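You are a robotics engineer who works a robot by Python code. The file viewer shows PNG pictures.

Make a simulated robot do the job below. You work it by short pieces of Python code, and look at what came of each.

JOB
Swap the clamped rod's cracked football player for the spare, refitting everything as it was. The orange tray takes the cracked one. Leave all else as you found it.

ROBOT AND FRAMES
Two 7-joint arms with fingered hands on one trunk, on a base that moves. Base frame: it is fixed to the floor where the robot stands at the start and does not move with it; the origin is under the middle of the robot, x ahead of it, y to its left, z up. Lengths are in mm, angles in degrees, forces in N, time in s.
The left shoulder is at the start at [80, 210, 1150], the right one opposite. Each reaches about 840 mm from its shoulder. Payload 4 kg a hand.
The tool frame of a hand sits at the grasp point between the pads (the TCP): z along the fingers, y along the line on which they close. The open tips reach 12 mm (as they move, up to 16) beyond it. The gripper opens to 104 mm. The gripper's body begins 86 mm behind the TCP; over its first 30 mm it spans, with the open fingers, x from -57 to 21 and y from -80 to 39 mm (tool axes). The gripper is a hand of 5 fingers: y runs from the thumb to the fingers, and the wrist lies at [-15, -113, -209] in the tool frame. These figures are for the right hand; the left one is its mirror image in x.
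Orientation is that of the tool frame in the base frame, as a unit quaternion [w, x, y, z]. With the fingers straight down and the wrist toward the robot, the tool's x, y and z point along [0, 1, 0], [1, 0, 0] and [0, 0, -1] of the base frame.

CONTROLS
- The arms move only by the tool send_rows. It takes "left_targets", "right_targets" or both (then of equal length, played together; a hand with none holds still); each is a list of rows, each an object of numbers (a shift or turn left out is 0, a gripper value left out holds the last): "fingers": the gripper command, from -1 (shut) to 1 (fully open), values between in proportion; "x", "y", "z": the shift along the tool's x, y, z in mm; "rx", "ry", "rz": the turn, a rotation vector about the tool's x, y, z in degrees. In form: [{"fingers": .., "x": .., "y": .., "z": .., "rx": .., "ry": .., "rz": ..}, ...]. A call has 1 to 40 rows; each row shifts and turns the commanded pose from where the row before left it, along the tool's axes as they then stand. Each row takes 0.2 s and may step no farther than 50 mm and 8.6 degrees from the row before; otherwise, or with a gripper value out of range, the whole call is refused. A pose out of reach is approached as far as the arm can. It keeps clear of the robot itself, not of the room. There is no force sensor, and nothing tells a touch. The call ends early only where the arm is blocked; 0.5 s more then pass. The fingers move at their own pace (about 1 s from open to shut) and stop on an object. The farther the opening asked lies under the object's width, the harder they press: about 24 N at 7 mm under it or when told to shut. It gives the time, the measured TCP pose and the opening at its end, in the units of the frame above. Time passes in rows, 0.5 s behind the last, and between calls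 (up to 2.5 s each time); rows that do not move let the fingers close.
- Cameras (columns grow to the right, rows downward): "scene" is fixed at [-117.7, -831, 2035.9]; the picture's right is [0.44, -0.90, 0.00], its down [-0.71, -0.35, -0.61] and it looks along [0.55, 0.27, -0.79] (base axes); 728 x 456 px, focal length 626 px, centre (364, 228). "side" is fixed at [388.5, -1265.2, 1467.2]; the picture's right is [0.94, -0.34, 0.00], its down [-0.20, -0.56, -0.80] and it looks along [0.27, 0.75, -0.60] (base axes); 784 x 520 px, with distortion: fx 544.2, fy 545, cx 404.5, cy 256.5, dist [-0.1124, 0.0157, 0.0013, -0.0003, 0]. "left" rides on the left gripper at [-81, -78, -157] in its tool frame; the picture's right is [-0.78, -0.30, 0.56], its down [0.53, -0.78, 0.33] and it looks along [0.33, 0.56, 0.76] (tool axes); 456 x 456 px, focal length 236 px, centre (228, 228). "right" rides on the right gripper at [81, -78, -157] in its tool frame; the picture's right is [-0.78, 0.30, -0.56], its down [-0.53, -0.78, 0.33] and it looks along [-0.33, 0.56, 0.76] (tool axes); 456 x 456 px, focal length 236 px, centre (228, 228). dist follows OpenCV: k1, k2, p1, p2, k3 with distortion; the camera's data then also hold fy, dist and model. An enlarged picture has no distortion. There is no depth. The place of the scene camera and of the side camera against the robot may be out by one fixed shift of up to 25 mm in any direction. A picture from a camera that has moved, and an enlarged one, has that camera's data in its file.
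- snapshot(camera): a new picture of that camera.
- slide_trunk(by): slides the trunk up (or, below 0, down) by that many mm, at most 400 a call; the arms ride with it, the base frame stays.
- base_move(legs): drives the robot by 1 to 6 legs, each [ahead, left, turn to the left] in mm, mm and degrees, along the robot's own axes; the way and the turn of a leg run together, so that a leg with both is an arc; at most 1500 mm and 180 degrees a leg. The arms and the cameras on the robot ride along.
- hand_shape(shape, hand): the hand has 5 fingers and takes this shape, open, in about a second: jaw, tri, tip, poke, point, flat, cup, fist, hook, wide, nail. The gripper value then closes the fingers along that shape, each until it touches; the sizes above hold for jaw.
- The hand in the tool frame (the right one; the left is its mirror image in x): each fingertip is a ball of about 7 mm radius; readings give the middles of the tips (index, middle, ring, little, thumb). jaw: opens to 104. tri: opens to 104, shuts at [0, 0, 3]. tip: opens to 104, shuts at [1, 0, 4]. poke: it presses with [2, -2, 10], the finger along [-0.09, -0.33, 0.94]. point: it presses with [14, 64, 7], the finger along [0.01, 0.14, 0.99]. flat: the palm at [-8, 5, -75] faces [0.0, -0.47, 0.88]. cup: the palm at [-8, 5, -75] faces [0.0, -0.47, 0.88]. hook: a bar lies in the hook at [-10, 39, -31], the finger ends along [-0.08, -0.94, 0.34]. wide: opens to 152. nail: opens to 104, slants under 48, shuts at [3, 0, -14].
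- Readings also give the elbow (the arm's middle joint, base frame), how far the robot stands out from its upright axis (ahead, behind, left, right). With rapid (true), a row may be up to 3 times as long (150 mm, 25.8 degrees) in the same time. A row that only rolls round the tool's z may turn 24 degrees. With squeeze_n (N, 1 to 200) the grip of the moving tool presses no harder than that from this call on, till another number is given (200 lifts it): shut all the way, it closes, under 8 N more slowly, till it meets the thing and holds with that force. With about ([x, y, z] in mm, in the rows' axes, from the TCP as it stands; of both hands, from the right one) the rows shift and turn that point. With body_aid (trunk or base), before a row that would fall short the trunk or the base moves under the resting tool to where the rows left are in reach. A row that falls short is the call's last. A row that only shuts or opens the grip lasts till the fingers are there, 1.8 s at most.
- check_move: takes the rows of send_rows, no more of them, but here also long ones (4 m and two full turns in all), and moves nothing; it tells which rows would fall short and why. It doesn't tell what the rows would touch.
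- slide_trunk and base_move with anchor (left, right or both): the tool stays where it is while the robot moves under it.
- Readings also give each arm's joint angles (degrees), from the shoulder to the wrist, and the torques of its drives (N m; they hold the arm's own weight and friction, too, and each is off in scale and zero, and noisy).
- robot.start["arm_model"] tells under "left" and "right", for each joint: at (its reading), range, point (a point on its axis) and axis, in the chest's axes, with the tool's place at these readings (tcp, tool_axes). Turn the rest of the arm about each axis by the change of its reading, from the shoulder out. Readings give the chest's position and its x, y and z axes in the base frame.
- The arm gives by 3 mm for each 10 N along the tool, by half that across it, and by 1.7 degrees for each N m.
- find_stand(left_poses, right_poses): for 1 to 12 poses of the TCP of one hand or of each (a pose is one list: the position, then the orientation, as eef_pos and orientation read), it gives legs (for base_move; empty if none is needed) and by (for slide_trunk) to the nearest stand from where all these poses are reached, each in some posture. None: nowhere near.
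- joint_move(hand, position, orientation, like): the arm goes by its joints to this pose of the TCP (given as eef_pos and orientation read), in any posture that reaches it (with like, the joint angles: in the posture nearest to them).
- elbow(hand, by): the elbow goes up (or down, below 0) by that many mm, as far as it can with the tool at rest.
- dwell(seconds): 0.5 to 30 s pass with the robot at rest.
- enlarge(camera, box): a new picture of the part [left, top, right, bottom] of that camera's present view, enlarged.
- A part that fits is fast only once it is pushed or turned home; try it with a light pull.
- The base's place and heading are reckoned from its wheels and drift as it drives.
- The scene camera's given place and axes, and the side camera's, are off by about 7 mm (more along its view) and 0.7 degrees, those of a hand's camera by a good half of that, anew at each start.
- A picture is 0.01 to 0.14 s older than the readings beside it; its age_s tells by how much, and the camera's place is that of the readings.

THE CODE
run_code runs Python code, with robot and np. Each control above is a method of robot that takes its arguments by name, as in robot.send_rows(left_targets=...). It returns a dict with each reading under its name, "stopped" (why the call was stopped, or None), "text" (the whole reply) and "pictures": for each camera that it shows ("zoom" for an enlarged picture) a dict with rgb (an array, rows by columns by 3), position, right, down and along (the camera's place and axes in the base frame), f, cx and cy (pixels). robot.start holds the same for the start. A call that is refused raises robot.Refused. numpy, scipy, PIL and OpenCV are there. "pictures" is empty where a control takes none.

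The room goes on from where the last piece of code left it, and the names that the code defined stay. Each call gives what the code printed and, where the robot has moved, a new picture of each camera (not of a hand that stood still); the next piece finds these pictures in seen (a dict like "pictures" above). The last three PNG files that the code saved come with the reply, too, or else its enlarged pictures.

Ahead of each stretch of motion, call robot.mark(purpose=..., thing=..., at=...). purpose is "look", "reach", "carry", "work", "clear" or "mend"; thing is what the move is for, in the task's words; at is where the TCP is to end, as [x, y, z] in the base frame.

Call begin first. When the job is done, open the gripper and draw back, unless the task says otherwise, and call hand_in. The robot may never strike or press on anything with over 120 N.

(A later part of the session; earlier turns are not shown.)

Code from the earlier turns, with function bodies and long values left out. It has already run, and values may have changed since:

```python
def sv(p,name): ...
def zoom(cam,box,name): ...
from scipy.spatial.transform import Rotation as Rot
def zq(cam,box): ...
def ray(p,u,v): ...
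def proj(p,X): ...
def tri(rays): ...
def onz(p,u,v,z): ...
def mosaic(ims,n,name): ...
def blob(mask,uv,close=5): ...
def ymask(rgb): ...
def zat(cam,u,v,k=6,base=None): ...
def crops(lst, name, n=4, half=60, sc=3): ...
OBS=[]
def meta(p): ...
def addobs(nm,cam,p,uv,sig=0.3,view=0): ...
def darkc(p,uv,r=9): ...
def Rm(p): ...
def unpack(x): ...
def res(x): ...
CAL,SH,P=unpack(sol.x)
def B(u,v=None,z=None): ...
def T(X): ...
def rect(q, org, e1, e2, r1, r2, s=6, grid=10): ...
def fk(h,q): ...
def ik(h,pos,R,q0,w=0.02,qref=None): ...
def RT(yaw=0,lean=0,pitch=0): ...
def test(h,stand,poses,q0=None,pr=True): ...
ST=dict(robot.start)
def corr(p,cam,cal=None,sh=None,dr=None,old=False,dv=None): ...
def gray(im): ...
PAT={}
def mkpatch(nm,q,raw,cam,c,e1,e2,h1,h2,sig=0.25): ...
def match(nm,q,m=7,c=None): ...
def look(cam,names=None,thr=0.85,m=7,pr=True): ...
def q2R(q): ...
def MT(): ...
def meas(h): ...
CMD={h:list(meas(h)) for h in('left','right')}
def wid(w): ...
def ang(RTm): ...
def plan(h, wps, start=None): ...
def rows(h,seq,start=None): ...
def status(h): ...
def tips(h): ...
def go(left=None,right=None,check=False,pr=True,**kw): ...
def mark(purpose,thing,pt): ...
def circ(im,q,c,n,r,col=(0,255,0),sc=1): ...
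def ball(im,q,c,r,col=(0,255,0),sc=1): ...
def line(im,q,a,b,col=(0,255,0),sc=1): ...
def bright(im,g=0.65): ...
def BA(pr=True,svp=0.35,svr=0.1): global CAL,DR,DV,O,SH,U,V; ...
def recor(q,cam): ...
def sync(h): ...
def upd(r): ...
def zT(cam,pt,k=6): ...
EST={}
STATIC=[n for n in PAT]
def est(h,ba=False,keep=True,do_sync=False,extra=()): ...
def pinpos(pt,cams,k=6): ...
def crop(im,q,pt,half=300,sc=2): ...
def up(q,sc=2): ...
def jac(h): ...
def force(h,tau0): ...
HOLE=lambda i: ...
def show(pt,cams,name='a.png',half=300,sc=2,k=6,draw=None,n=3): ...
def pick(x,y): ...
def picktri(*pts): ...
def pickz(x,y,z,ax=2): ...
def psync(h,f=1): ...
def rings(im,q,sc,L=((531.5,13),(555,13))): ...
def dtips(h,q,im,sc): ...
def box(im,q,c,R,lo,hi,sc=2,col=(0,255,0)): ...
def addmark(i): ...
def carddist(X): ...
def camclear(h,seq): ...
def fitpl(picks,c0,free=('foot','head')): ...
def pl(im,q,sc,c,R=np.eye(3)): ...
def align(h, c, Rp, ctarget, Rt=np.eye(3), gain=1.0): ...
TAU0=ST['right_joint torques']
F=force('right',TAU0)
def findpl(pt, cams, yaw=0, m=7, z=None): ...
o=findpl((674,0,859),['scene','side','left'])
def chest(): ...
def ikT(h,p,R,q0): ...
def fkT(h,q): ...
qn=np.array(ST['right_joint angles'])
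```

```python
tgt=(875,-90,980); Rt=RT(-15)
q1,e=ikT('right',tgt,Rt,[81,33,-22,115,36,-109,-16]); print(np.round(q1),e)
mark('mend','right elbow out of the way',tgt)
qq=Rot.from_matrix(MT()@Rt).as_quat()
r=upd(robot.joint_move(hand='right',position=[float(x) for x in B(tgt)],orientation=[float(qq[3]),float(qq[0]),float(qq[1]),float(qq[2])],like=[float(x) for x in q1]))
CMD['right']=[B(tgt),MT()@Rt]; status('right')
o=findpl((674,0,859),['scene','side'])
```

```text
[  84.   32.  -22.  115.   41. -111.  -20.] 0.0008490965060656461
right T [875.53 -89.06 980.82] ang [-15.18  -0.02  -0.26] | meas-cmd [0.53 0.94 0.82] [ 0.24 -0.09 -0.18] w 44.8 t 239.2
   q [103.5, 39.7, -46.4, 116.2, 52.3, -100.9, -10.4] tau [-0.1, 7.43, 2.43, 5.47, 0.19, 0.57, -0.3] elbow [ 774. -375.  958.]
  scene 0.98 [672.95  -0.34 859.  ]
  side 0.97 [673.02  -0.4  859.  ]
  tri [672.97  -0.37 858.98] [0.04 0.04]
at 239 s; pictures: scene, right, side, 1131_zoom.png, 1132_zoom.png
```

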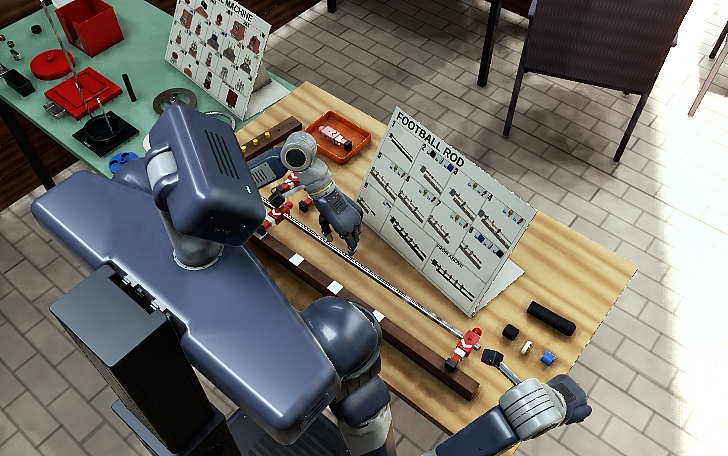

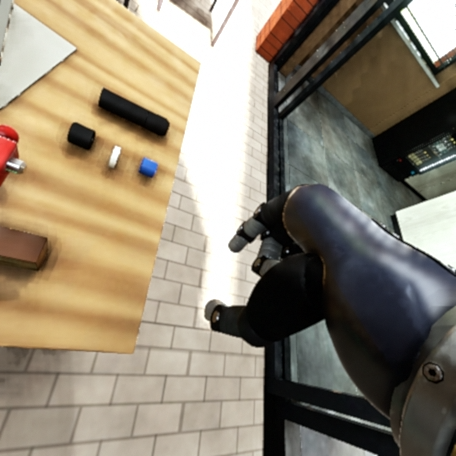

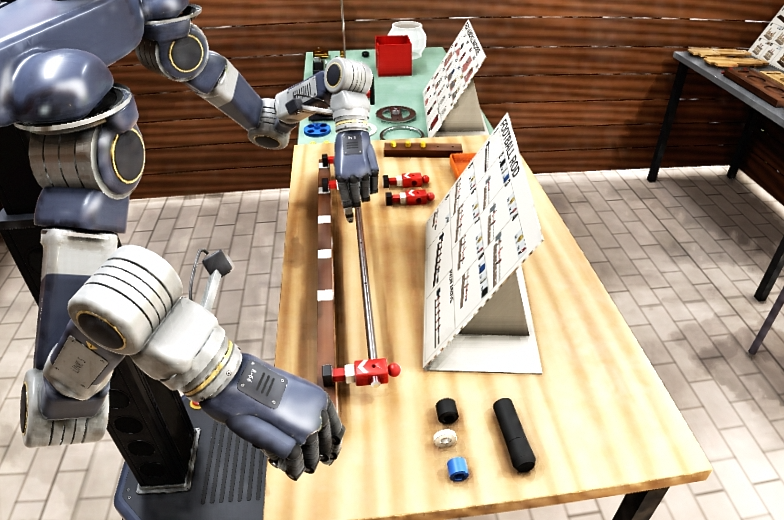

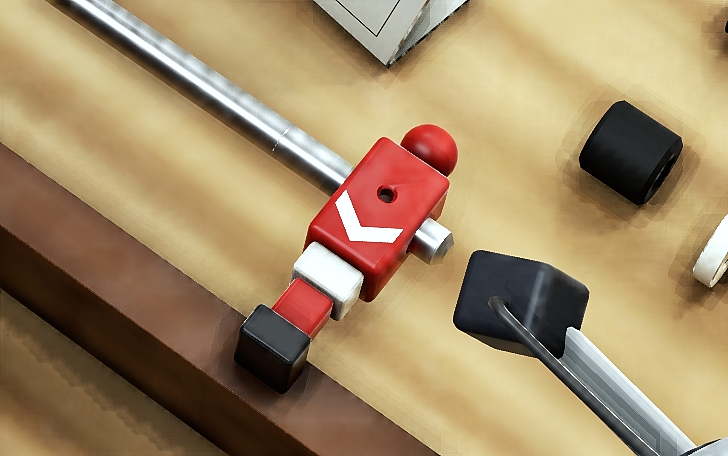

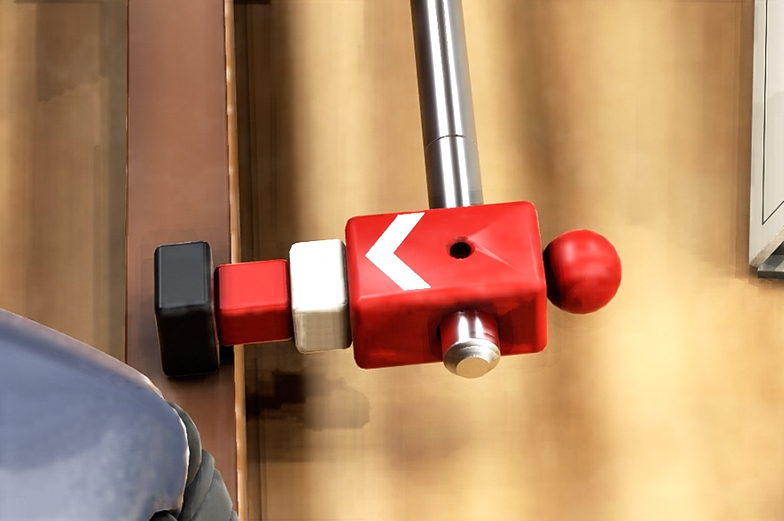

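```python
mark('reach','spare player',(673,-18,862))
est('left',keep=False); psync('left',0.8); CMD['left'][1]=meas('left')[1]
go(left=[dict(p=(645,-18.5,915),R=RT(-90),v=48,e='i'),dict(p=(673,-18.6,890),v=20,e='o')])
EST['left']=meas('left'); psync('left',0.5)
go(left=[dict(p=(673,-18.6,866),w=42,v=8),dict(p=(673,-18.6,862.2),w=34,n=2),dict(w=0,n=1),dict(n=3)],squeeze_n=16)
o=findpl((673,0,859),['scene','left']); print(ST['left_fingertips'])
show((673,-15,861),['left','side'],name='b.png',k=4,half=400,n=2)
```

```text
est left 8 pts dv [-0.26  1.49  0.12  0.04  0.01 -0.03] res 0.07 T [330.02 -18.66 926.75] ang [-89.8   -0.04   0.26] est-cmd [-0.08 -0.47  1.71]
left T [674.98 -18.99 892.02] ang [-90.     0.03  -0.23] | meas-cmd [ 1.98 -0.39  2.02] [ 0.03 -0.23 -0.  ] w 45.4 t 241.8
   q [-24.0, 61.3, -59.7, 59.7, 61.2, -62.4, -19.0] tau [0.92, 13.53, 4.09, 4.06, 0.12, 0.77, 0.06] elbow [ 268.  -76. 1047.]
left T [673.13 -18.08 862.82] ang [-90.     0.03  -0.23] | meas-cmd [0.13 0.52 0.62] [ 0.03 -0.23 -0.  ] w 27.8 t 244.6
   q [-24.5, 58.7, -60.0, 57.5, 60.4, -59.3, -21.3] tau [0.57, 14.07, 3.93, 4.12, 0.17, 0.74, 0.03] elbow [ 273.  -85. 1035.]
  scene 0.98 [674.74  -0.18 859.  ]
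  left 0.98 [674.82   0.4  859.  ]
  tri [674.72   0.05 859.1 ] [0.25 0.25]
[[-0.2, 20.3, 3.4], [8.8, -4.5, -56.5], [24.5, -5.7, -64.1], [36.0, -6.5, -69.2], [0.4, -20.5, 2.6]]
at 245 s; pictures: scene, left, side, b.png
```

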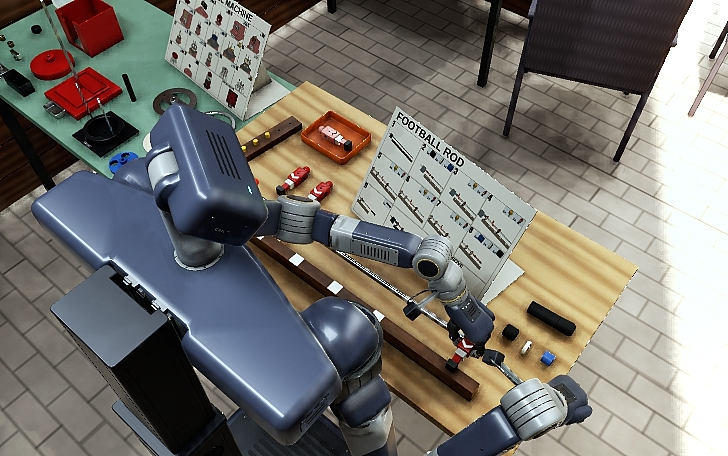

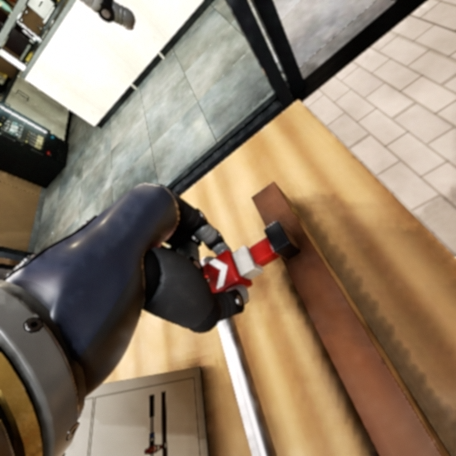

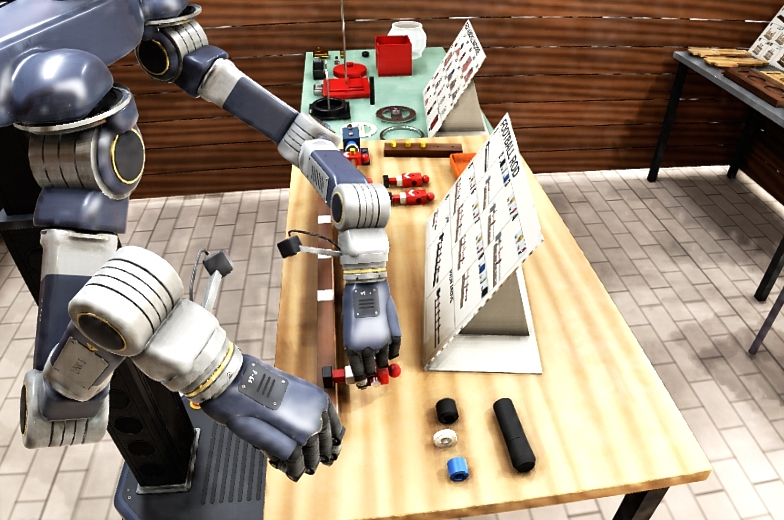

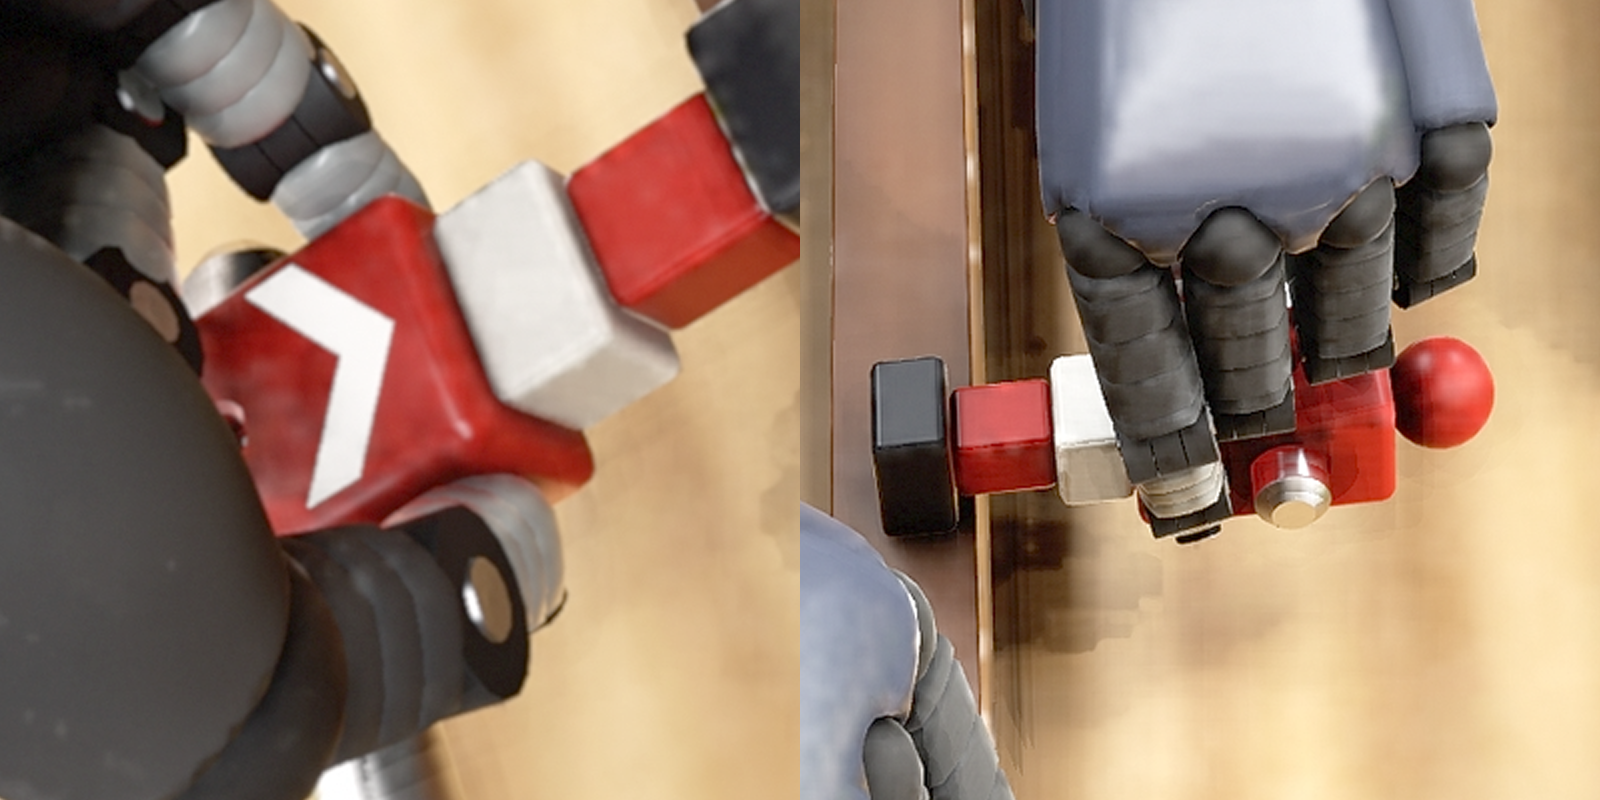

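```python
mark('work','spare player',(239,-18,862))
go(left=[dict(p=(660,-18.5,862.4),v=8),dict(p=(275,-18.5,862.2),v=28,e='i'),dict(p=(244,-18.5,862.2),v=12,e='o'),dict(n=1)],squeeze_n=8)
est('left',keep=False)
o=findpl((245,0,859),['scene','left','side'])
show((245,-15,861),['left','scene'],name='b.png',k=4,half=400,n=2)
```

```text
left T [243.49 -19.04 861.62] ang [-90.13   0.29  -0.54] | meas-cmd [-0.51 -0.54 -0.58] [ 0.29 -0.54 -0.13] w 26.9 t 249.3
   q [63.3, 36.0, -72.9, 102.5, 71.6, -94.0, -62.2] tau [1.35, 5.87, 2.85, 2.59, 0.14, -0.03, -0.05] elbow [  21. -258.  955.]
 est left 11 pts dv [ 0.5  -0.15 -0.12  0.08  0.    0.05] res 0.14 T [243.46 -18.54 861.51] ang [-90.07   0.27  -0.46] est-cmd [-0.54 -0.04 -0.69]
  scene 0.88 [244.1   0.1 859. ]
  left 0.98 [243.99   0.16 859.  ]
  side no match 0.33
  tri [244.04   0.18 858.9 ] [0.03 0.03]
at 249 s; pictures: scene, left, side, b.png
```

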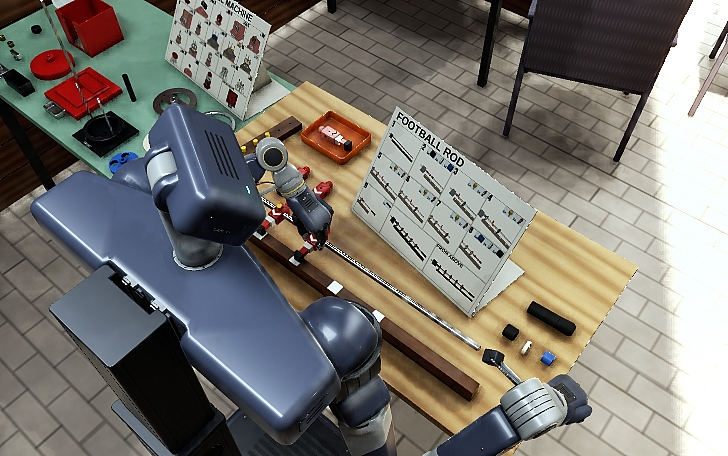

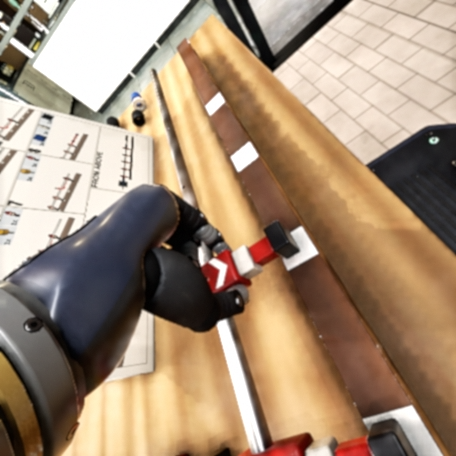

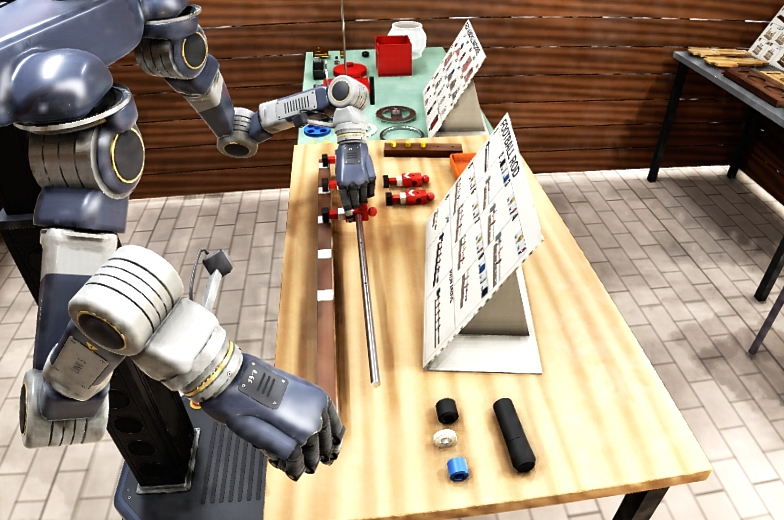

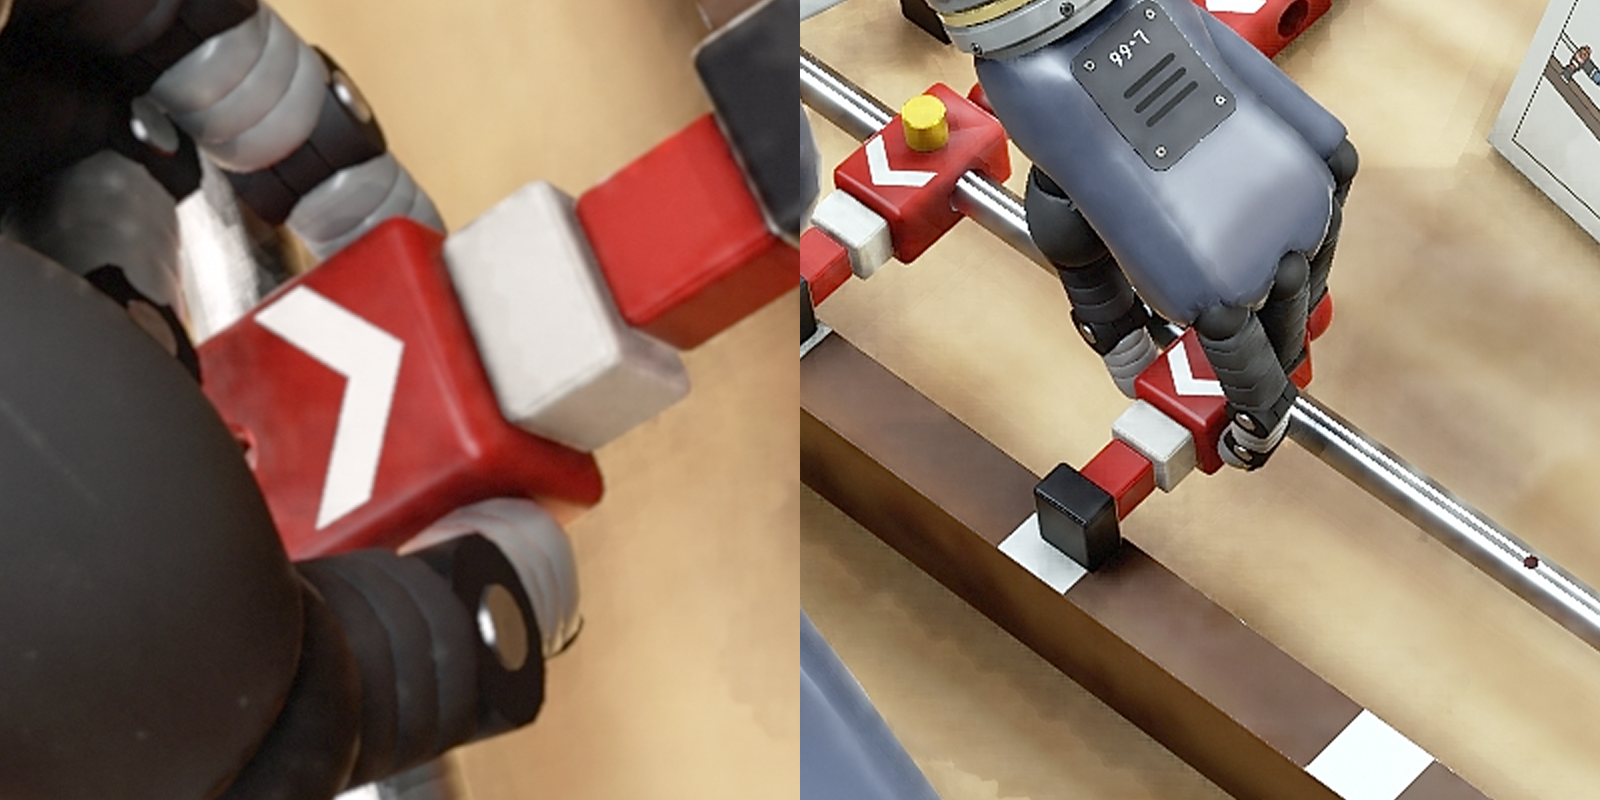

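```python
import inspect
mark('carry','spare player',(240,-18.5,862.2))
go(left=[dict(d=(-4.0,0,0),n=2)])
o=findpl((240,0,859),['scene','left','side'])
show((240,0,872),['scene','side','left'],name='a.png',half=300,k=6)
```

```text
left T [239.78 -18.55 862.12] ang [-90.13   0.17  -0.44] | meas-cmd [-0.22 -0.05 -0.08] [ 0.17 -0.44 -0.13] w 29.2 t 250.0
   q [63.8, 36.1, -72.8, 102.3, 71.8, -94.3, -62.8] tau [0.88, 6.77, 2.49, 3.12, 0.17, 0.09, -0.04] elbow [  21. -264.  951.]
  scene 0.87 [240.75   0.15 859.  ]
  left 0.98 [239.22  -0.8  859.  ]
  side no match 0.32
  tri [240.08   0.43 857.59] [0.38 0.38]
at 250 s; pictures: scene, left, side, a.png
```

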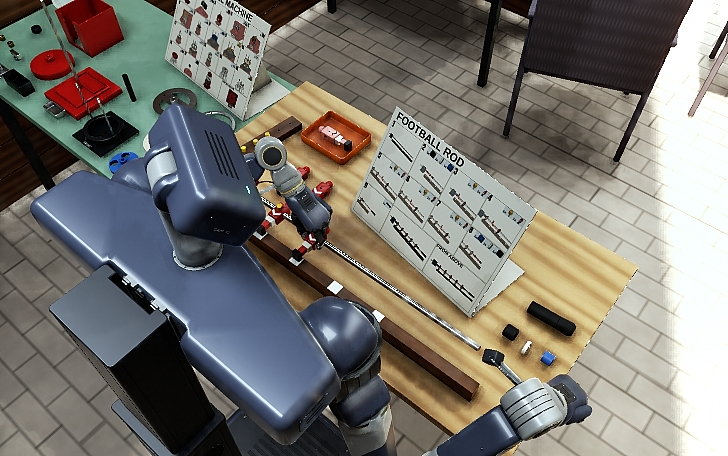

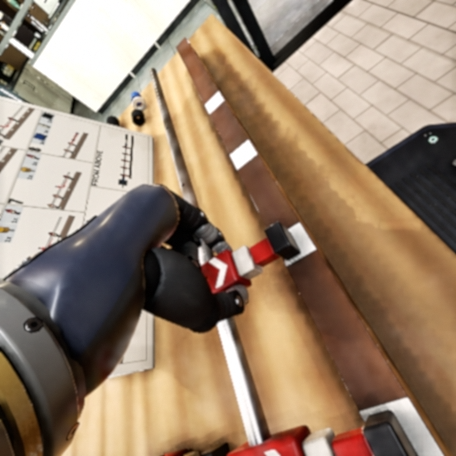

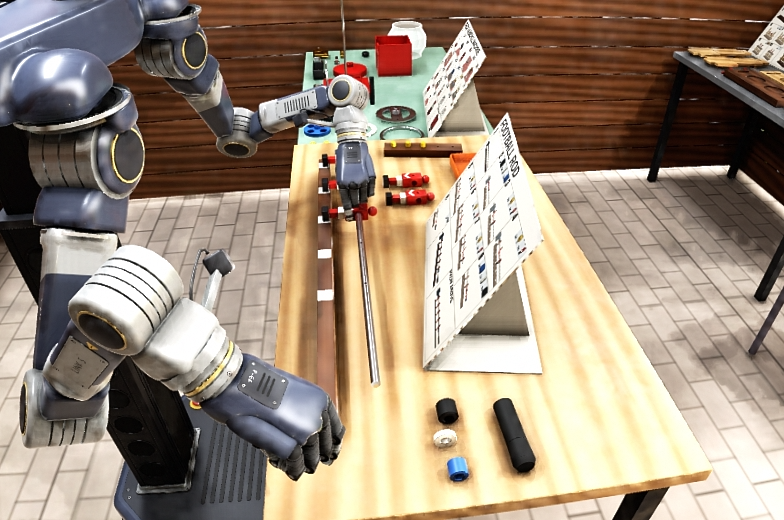

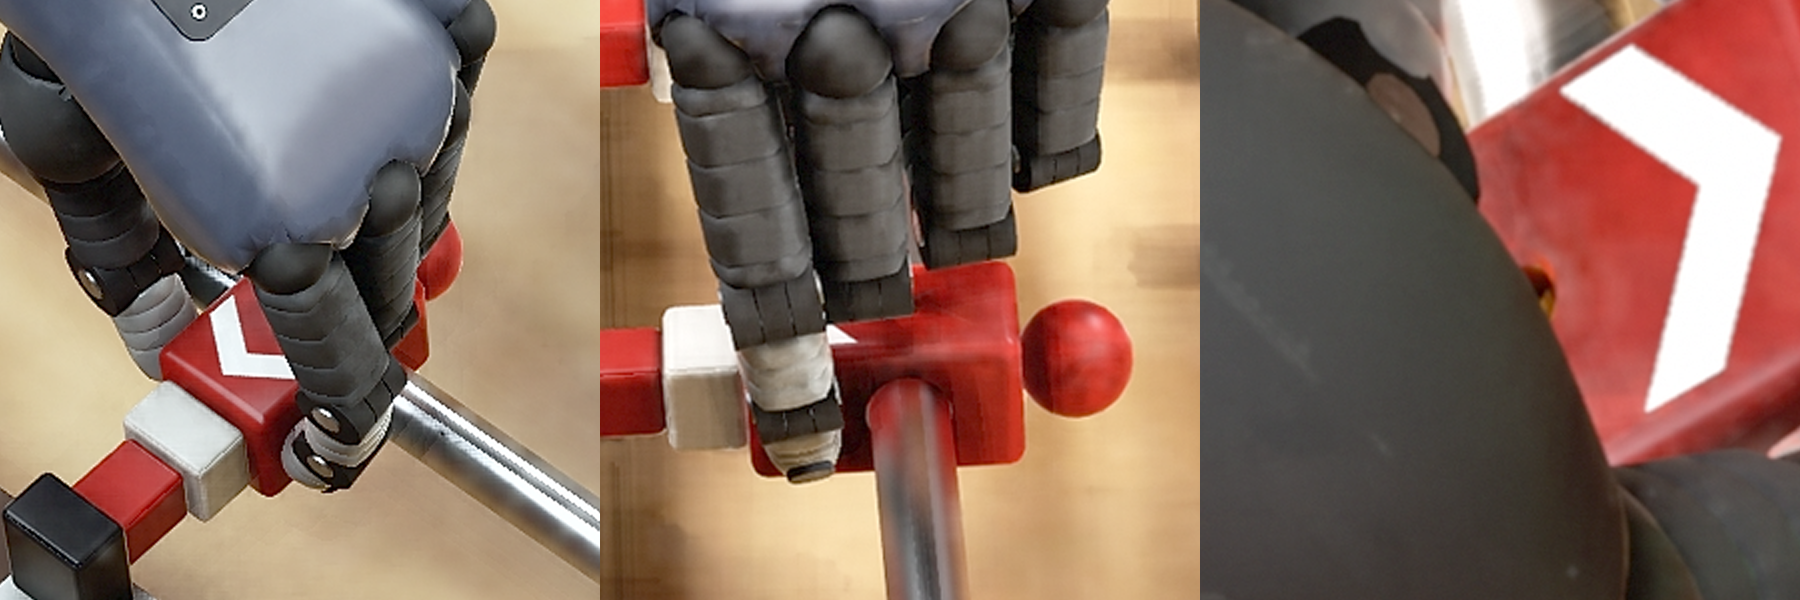

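```python
mark('clear','spare player',(240,-18.5,900))
go(left=[dict(w=26,n=1),dict(w=42,n=4)])
o=findpl((240,0,859),['scene','left'])
est('left',keep=False,extra=['hole4','hole5'])
o=findpl((240,0,859),['scene','left'])
show((240,0,872),['scene','side','left'],name='a.png',half=300,k=6)
```

```text
left T [239.97 -17.59 860.42] ang [-90.13   0.17  -0.44] | meas-cmd [-0.03  0.91 -1.78] [ 0.17 -0.44 -0.13] w 43.5 t 252.1
   q [63.7, 36.1, -72.8, 102.0, 71.7, -94.2, -62.8] tau [0.44, 6.56, 3.11, 4.18, 0.64, 0.34, -0.01] elbow [  21. -264.  951.]
  scene 0.94 [239.9    0.26 859.  ]
  left 0.98 [239.63   0.32 859.  ]
  tri [239.75   0.42 858.76] [0.03 0.03]
 est left 11 pts dv [ 0.33 -0.57 -0.57  0.06 -0.    0.05] res 0.13 T [240.41 -17.16 859.86] ang [-90.08   0.15  -0.38] est-cmd [ 0.41  1.34 -2.34]
  scene 0.94 [239.9    0.26 859.  ]
  left 0.98 [239.76   0.45 859.  ]
  tri [239.81   0.42 858.89] [0.09 0.09]
at 252 s; pictures: scene, left, side, a.png
```

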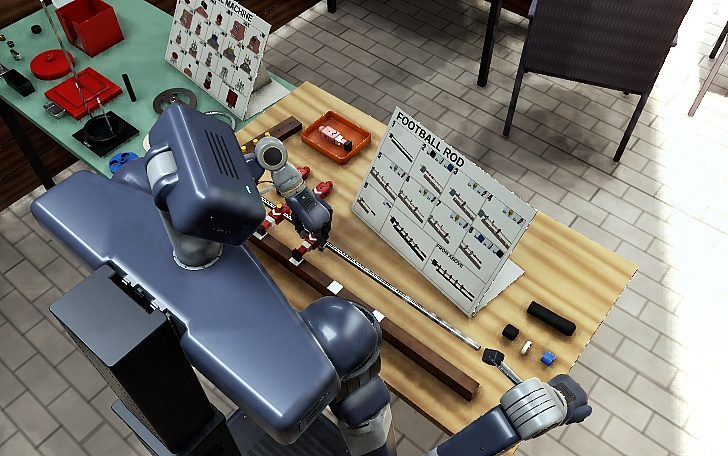

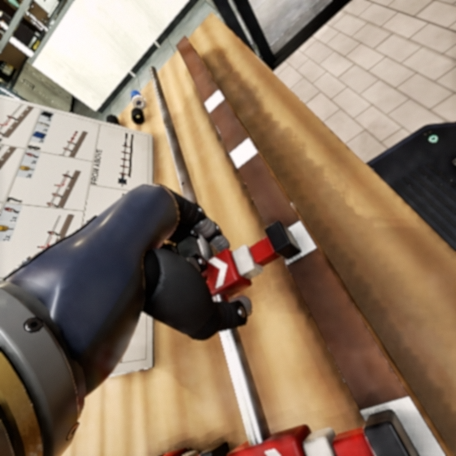

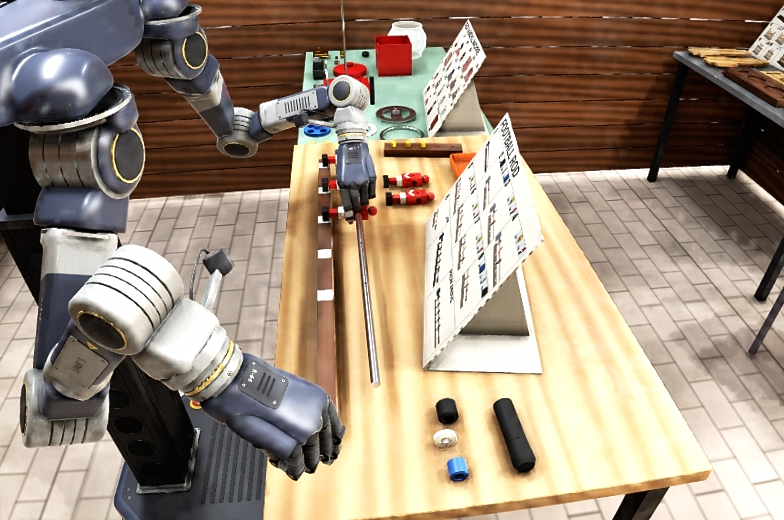

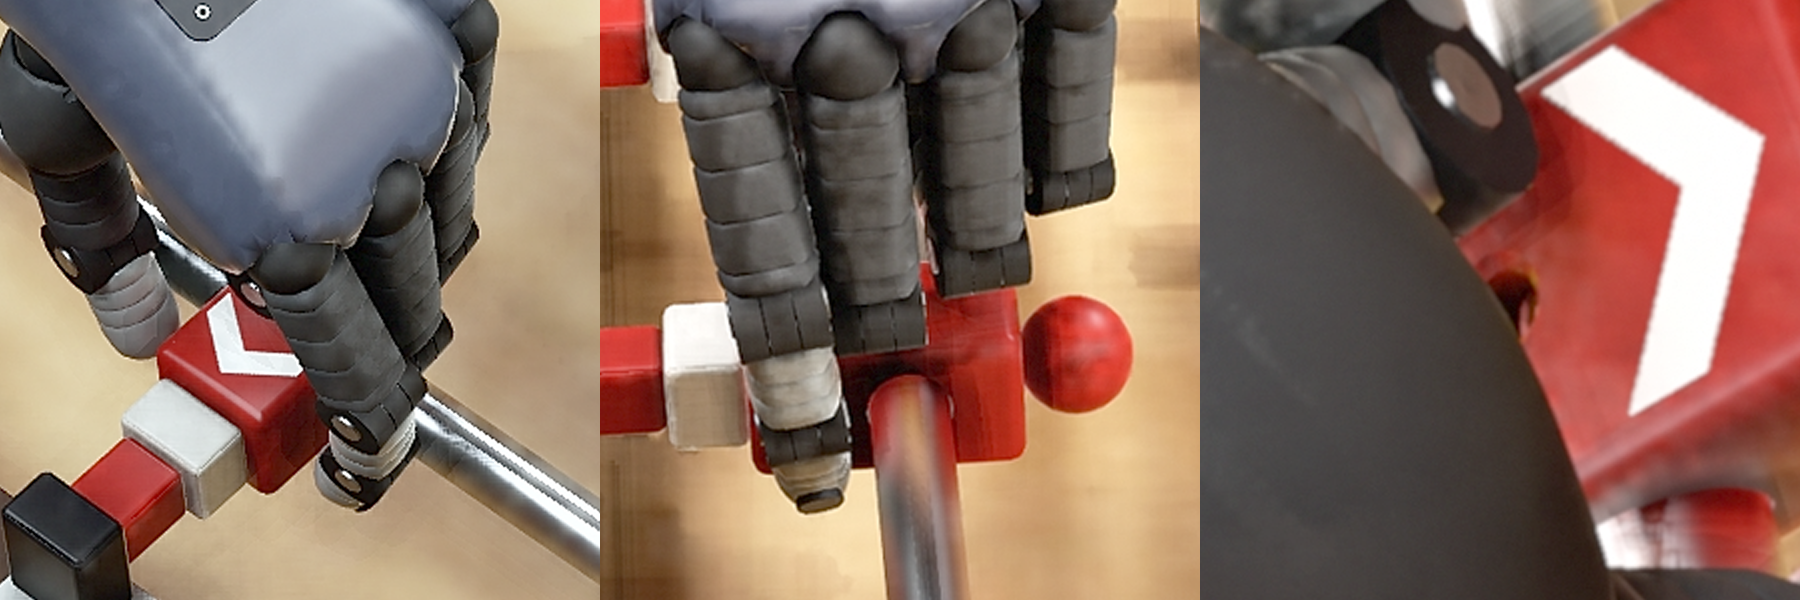

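```python
print([k for k in P]); print(STATIC)
# earlier hand poses (from camera observations)
seenv=set()
for nm,c,vw,pm,uv,s in OBS:
    if c=='left' and vw not in seenv:
        seenv.add(vw)
        print(vw,np.round(T(pm['position'])),np.round(MT().T@pm['along'],2))
```

```text
['F', 'cBK', 'cBL', 'cBR', 'cTR', 'hole1', 'hole2', 'hole3', 'hole4', 'hole5', 'pin1', 'pin2', 'pin3', 'pin4', 'pin5', 'railE', 'spare', 'tFL', 'tFR', 'tNL', 'c3', 'c4', 'c8', 'cF', 'cV', 'cA', 'cB', 'cC', 'cD', 'cE', 'cG', 'cH', 'cI', 'c9', 'cO', 'c2', 'cJ', 'chev1', 'chev2', 'chev3', 'chev4', 'chev5', 'chevS', 'tipA0', 'tipA1', 'tipA4', 'mark5', 'mark4', 'mark3']
['c3', 'c4', 'c8', 'cF', 'cV', 'cA', 'cB', 'cC', 'cD', 'cE', 'cG', 'cH', 'cI', 'c9', 'cO', 'c2', 'cJ', 'chev1', 'chev2', 'mark5', 'mark4', 'mark3']
0 [ 112. -253. 1159.] [-0.45  0.47 -0.76]
1 [ 548.   14. 1209.] [-0.33  0.56 -0.76]
7 [ 560.  -80. 1072.] [-0.33  0.56 -0.76]
10 [ 562.  -77. 1040.] [-0.34  0.55 -0.76]
19 [ -14.  158. 1006.] [-0.53  0.37 -0.76]
20 [ 443.  -76. 1060.] [-0.34  0.55 -0.76]
23 [ -20.  115. 1013.] [-0.54  0.36 -0.76]
24 [ 322.  -76. 1059.] [-0.34  0.55 -0.76]
43 [ 406.  -96. 1057.] [ 0.55  0.34 -0.76]
50 [ 283. -102. 1047.] [ 0.55  0.34 -0.76]
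53 [ 164. -100. 1045.] [ 0.56  0.34 -0.76]
55 [ 253.  -99. 1084.] [ 0.55  0.34 -0.76]
at 252 s; pictures: none, as the robot has not moved
```

```python
h1=HOLE(1); print(h1)
mark('reach','pin for the spare player',(h1[0],h1[1],833))
wp=[dict(p=(240,-18,880),n=2,e='i'),dict(p=(232,-14,912),R=RT(-84),n=1),dict(p=(-110,103,895),R=RT(18),w=30,n=13),dict(p=(h1[0],h1[1],866),R=RT(25),n=2),dict(p=(h1[0],h1[1],850),n=2)]
print(camclear('left',plan('left',wp)))
go(left=wp,check=True)
go(left=wp,squeeze_n=12)
est('left',keep=False)
X,e,ims=pinpos((h1[0],h1[1],828),['scene','side','left']); print(X,e)
show((h1[0],h1[1],835),['scene','side','left'],name='a.png',half=300,k=6,draw=lambda im,q,sc:dtips('left',q,im,sc))
findpl((240,0,859),['scene'])
```

```text
[-132.96  113.17  821.5 ]
[156. 160. 172. 166. 160. 156. 158. 164. 176. 191. 209. 230. 252. 276. 291. 289. 284. 280. 277. 274.]
20 rows every row is in reach
left fingertips at the last pose, as now bent (base frame): [[856.0, 6.0, 843.0], [823.0, 9.0, 894.0], [818.0, 24.0, 904.0], [815.0, 36.0, 911.0], [801.0, -5.0, 845.0]]
left T [-133.1   114.96  846.32] ang [24.99 -0.34 -0.13] | meas-cmd [-0.14  1.79 -3.68] [ 0.26 -0.25 -0.01] w 29.8 t 257.2
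   q [71.1, 43.1, -50.9, 74.9, 30.4, -65.9, 4.8] tau [0.3, 10.92, 3.04, 5.34, -0.15, 0.68, 0.05] elbow [  -7. -271.  972.]
 est left no points T [-133.1   114.96  846.32] ang [24.99 -0.34 -0.13] est-cmd [-0.14  1.79 -3.68]
[-130.58  112.57  830.88] [1.1291781513536772, 0.5659836681268463, 1.254403734822349]
  scene 0.99 [239.95   0.35 859.  ]
at 257 s; pictures: scene, left, side, a.png
```

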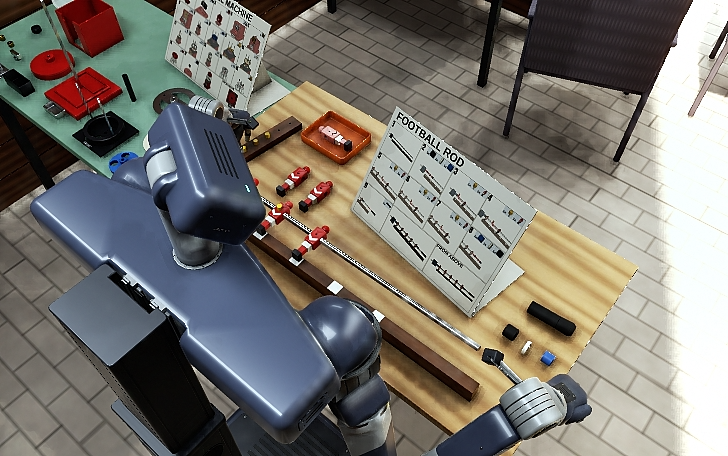

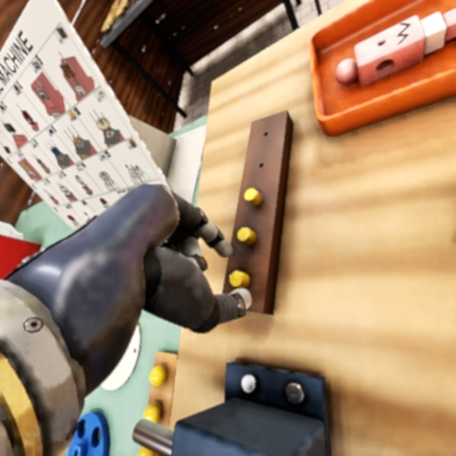

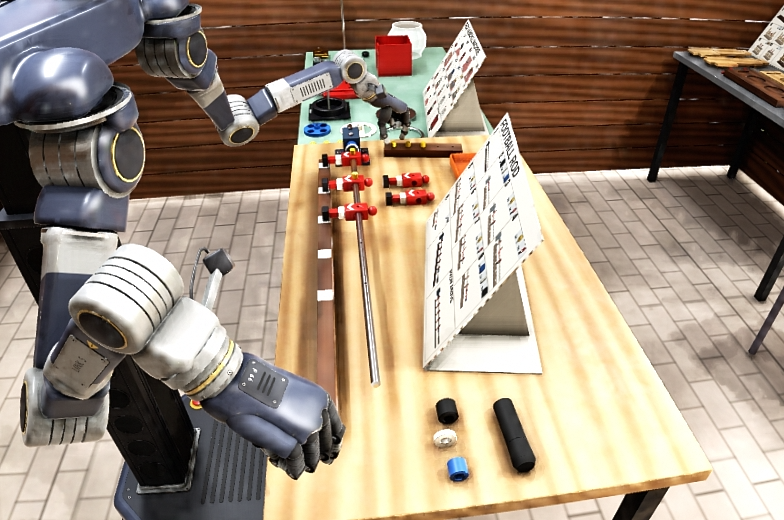

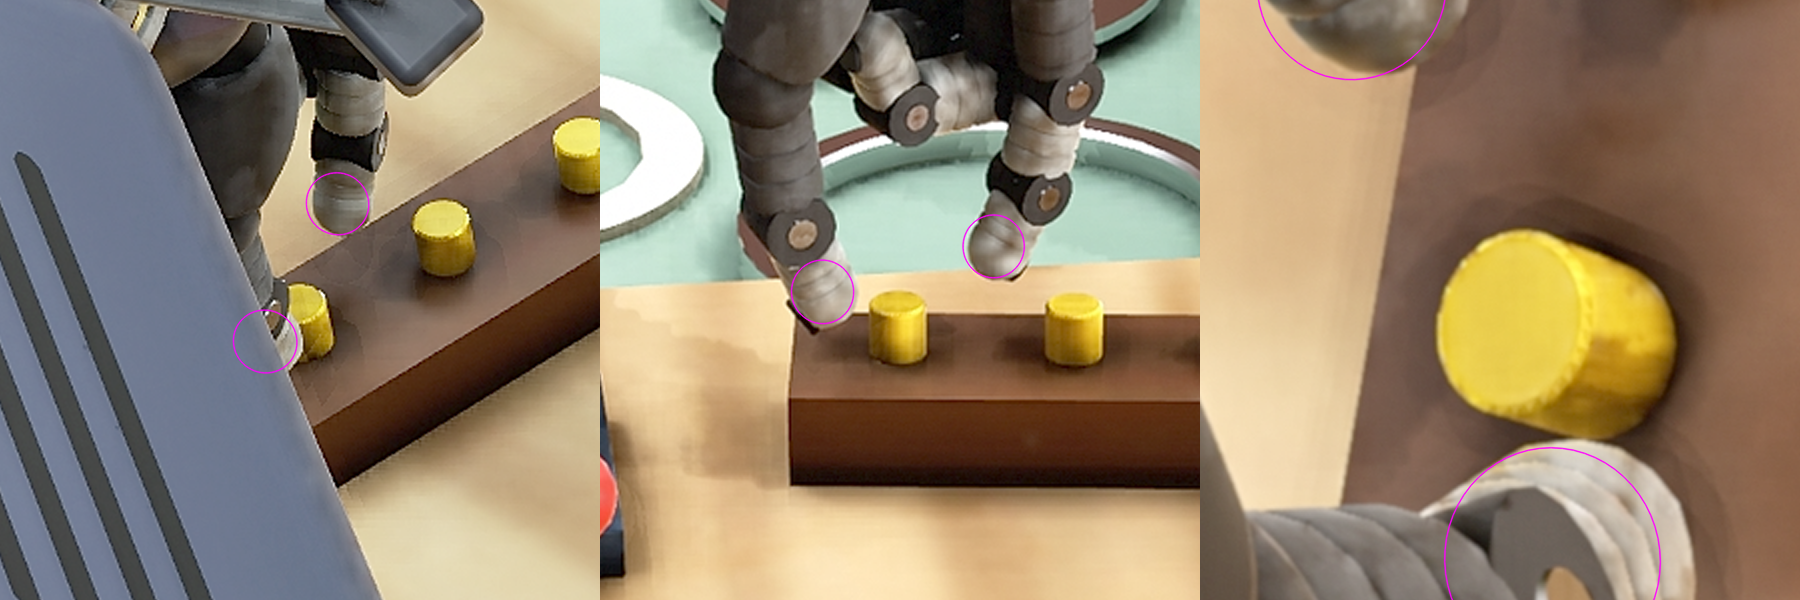

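```python
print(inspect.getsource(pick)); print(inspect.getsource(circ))
est('left',keep=False,extra=['hole4','hole5'])
p,R=EST['left']
print(np.array(ST['left_fingertips']))
def dr(im,q,sc):
    dtips('left',q,im,sc)
    for i in (1,2):
        circ(im,q,HOLE(i)+[0,0,13],6.5,(0,255,0),sc=sc) if False else None
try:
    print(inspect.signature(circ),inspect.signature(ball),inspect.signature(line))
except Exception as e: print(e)
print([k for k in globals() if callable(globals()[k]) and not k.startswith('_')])
```

```text
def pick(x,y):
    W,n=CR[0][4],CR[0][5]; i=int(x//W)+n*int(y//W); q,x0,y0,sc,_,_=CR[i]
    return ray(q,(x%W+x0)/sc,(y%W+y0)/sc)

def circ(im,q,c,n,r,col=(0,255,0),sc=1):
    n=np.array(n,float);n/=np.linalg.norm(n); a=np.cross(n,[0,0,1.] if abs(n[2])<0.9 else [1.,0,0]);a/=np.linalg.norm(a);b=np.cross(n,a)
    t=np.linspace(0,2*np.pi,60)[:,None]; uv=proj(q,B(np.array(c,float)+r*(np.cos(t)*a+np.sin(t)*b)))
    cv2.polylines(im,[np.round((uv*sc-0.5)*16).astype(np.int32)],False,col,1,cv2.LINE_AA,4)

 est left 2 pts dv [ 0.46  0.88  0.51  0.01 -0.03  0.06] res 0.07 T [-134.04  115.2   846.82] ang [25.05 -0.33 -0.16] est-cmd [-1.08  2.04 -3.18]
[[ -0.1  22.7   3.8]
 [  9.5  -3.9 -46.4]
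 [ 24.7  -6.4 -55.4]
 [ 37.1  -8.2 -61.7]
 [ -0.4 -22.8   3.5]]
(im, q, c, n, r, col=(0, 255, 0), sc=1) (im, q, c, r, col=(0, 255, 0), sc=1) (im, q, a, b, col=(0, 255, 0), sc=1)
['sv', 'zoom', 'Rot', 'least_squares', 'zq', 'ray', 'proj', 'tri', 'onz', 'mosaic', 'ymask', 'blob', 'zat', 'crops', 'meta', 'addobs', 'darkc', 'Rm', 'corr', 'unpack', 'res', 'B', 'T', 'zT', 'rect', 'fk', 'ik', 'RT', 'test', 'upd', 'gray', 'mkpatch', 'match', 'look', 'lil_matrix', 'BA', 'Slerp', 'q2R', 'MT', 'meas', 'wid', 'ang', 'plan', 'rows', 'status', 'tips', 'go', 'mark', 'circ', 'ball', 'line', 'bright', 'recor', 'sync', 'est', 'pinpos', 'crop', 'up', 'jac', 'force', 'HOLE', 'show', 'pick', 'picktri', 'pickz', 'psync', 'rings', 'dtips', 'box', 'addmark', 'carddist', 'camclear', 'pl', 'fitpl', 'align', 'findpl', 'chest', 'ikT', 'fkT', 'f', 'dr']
at 257 s; pictures: 1234_zoom.png, 1235_zoom.png
```

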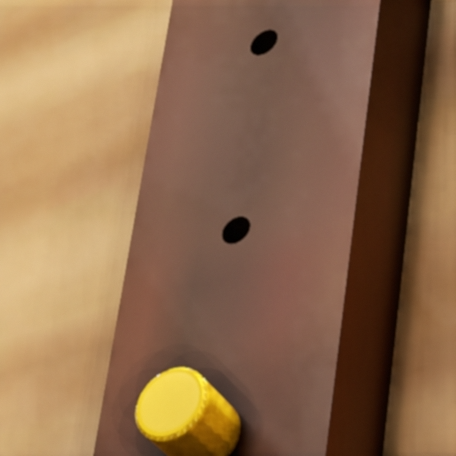

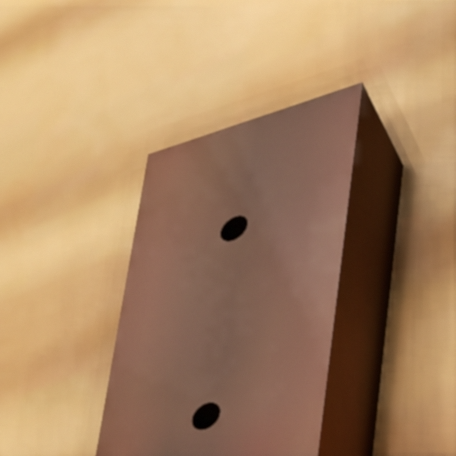

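```python
def dpin(im,q,top,sc,ax=(0,0,1),col=(0,255,0)):
    top=np.array(top,float); ax=np.array(ax,float); ax/=np.linalg.norm(ax)
    circ(im,q,top,ax,6.5,col,sc); circ(im,q,top-13*ax,ax,6.5,col,sc)
def dr(im,q,sc):
    dtips('left',q,im,sc)
    for i in (1,2): dpin(im,q,HOLE(i)+[0,0,13],sc)
show((h1[0],h1[1],830),['scene','side','left'],name='a.png',half=300,k=6,draw=dr)
```

```text
at 257 s; pictures: a.png
```

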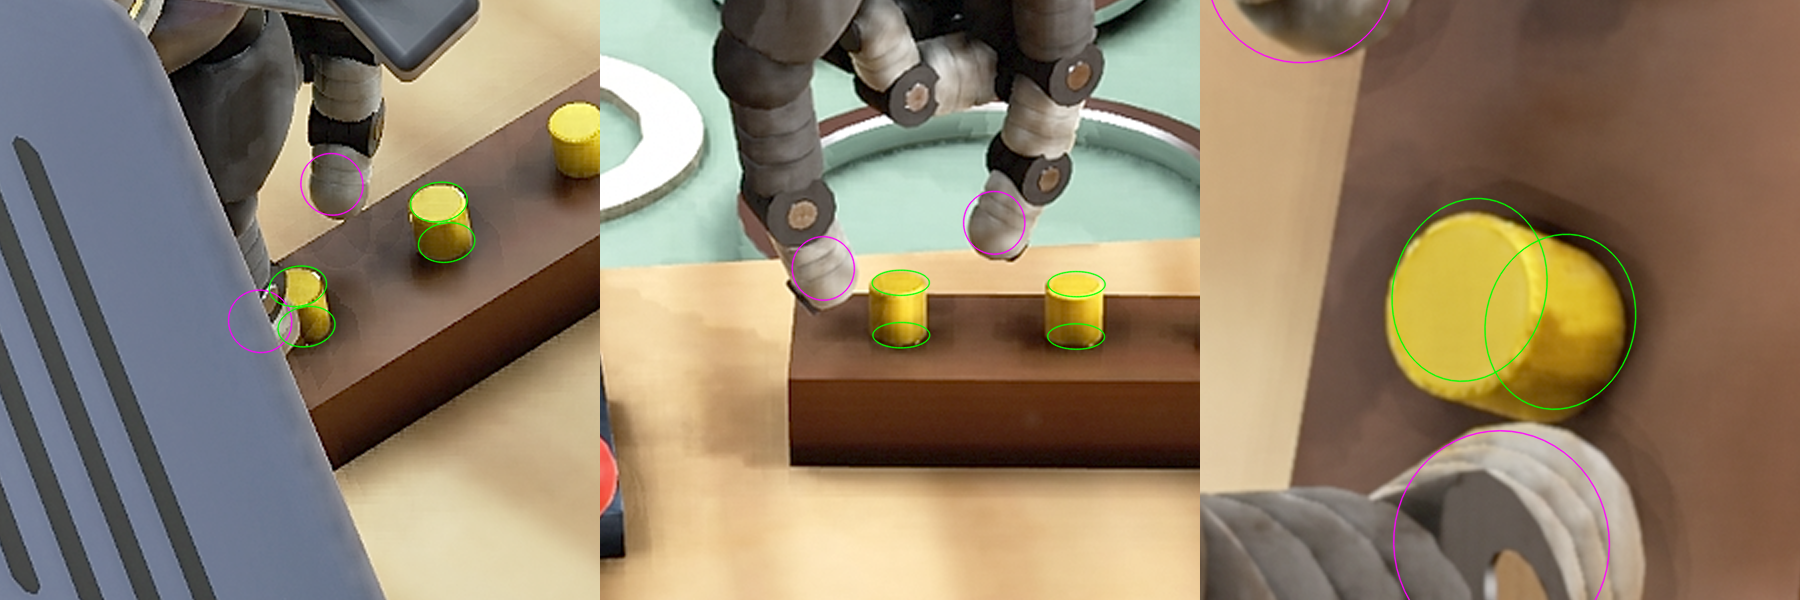

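```python
go(left=[dict(d=(0.3,-3.3,-7),w=26,n=1),dict(d=(0,0,-5.5),w=22,n=2)])
est('left',keep=False,extra=['hole4','hole5'])
print(np.array(ST['left_fingertips']))
show((h1[0],h1[1],830),['scene','side','left'],name='a.png',half=300,k=6,draw=dr)
```

```text
left T [-131.38  111.05  833.72] ang [24.99 -0.34 -0.13] | meas-cmd [ 1.29  1.18 -3.78] [ 0.26 -0.25 -0.01] w 22.2 t 258.3
   q [71.6, 41.5, -51.3, 74.6, 29.7, -64.4, 4.1] tau [-0.11, 11.9, 3.31, 4.87, 0.01, 0.84, -0.07] elbow [  -2. -274.  964.]
 est left 2 pts dv [-0.06  0.08 -0.17  0.01  0.02  0.01] res 0.05 T [-131.43  110.96  833.56] ang [25.   -0.33 -0.11] est-cmd [ 1.23  1.09 -3.94]
[[ -0.5  14.9   3.2]
 [  9.2  -3.7 -48.3]
 [ 25.1  -6.9 -56.1]
 [ 36.2  -7.9 -61.1]
 [ -0.3 -17.    2.2]]
at 258 s; pictures: scene, left, side, a.png
```

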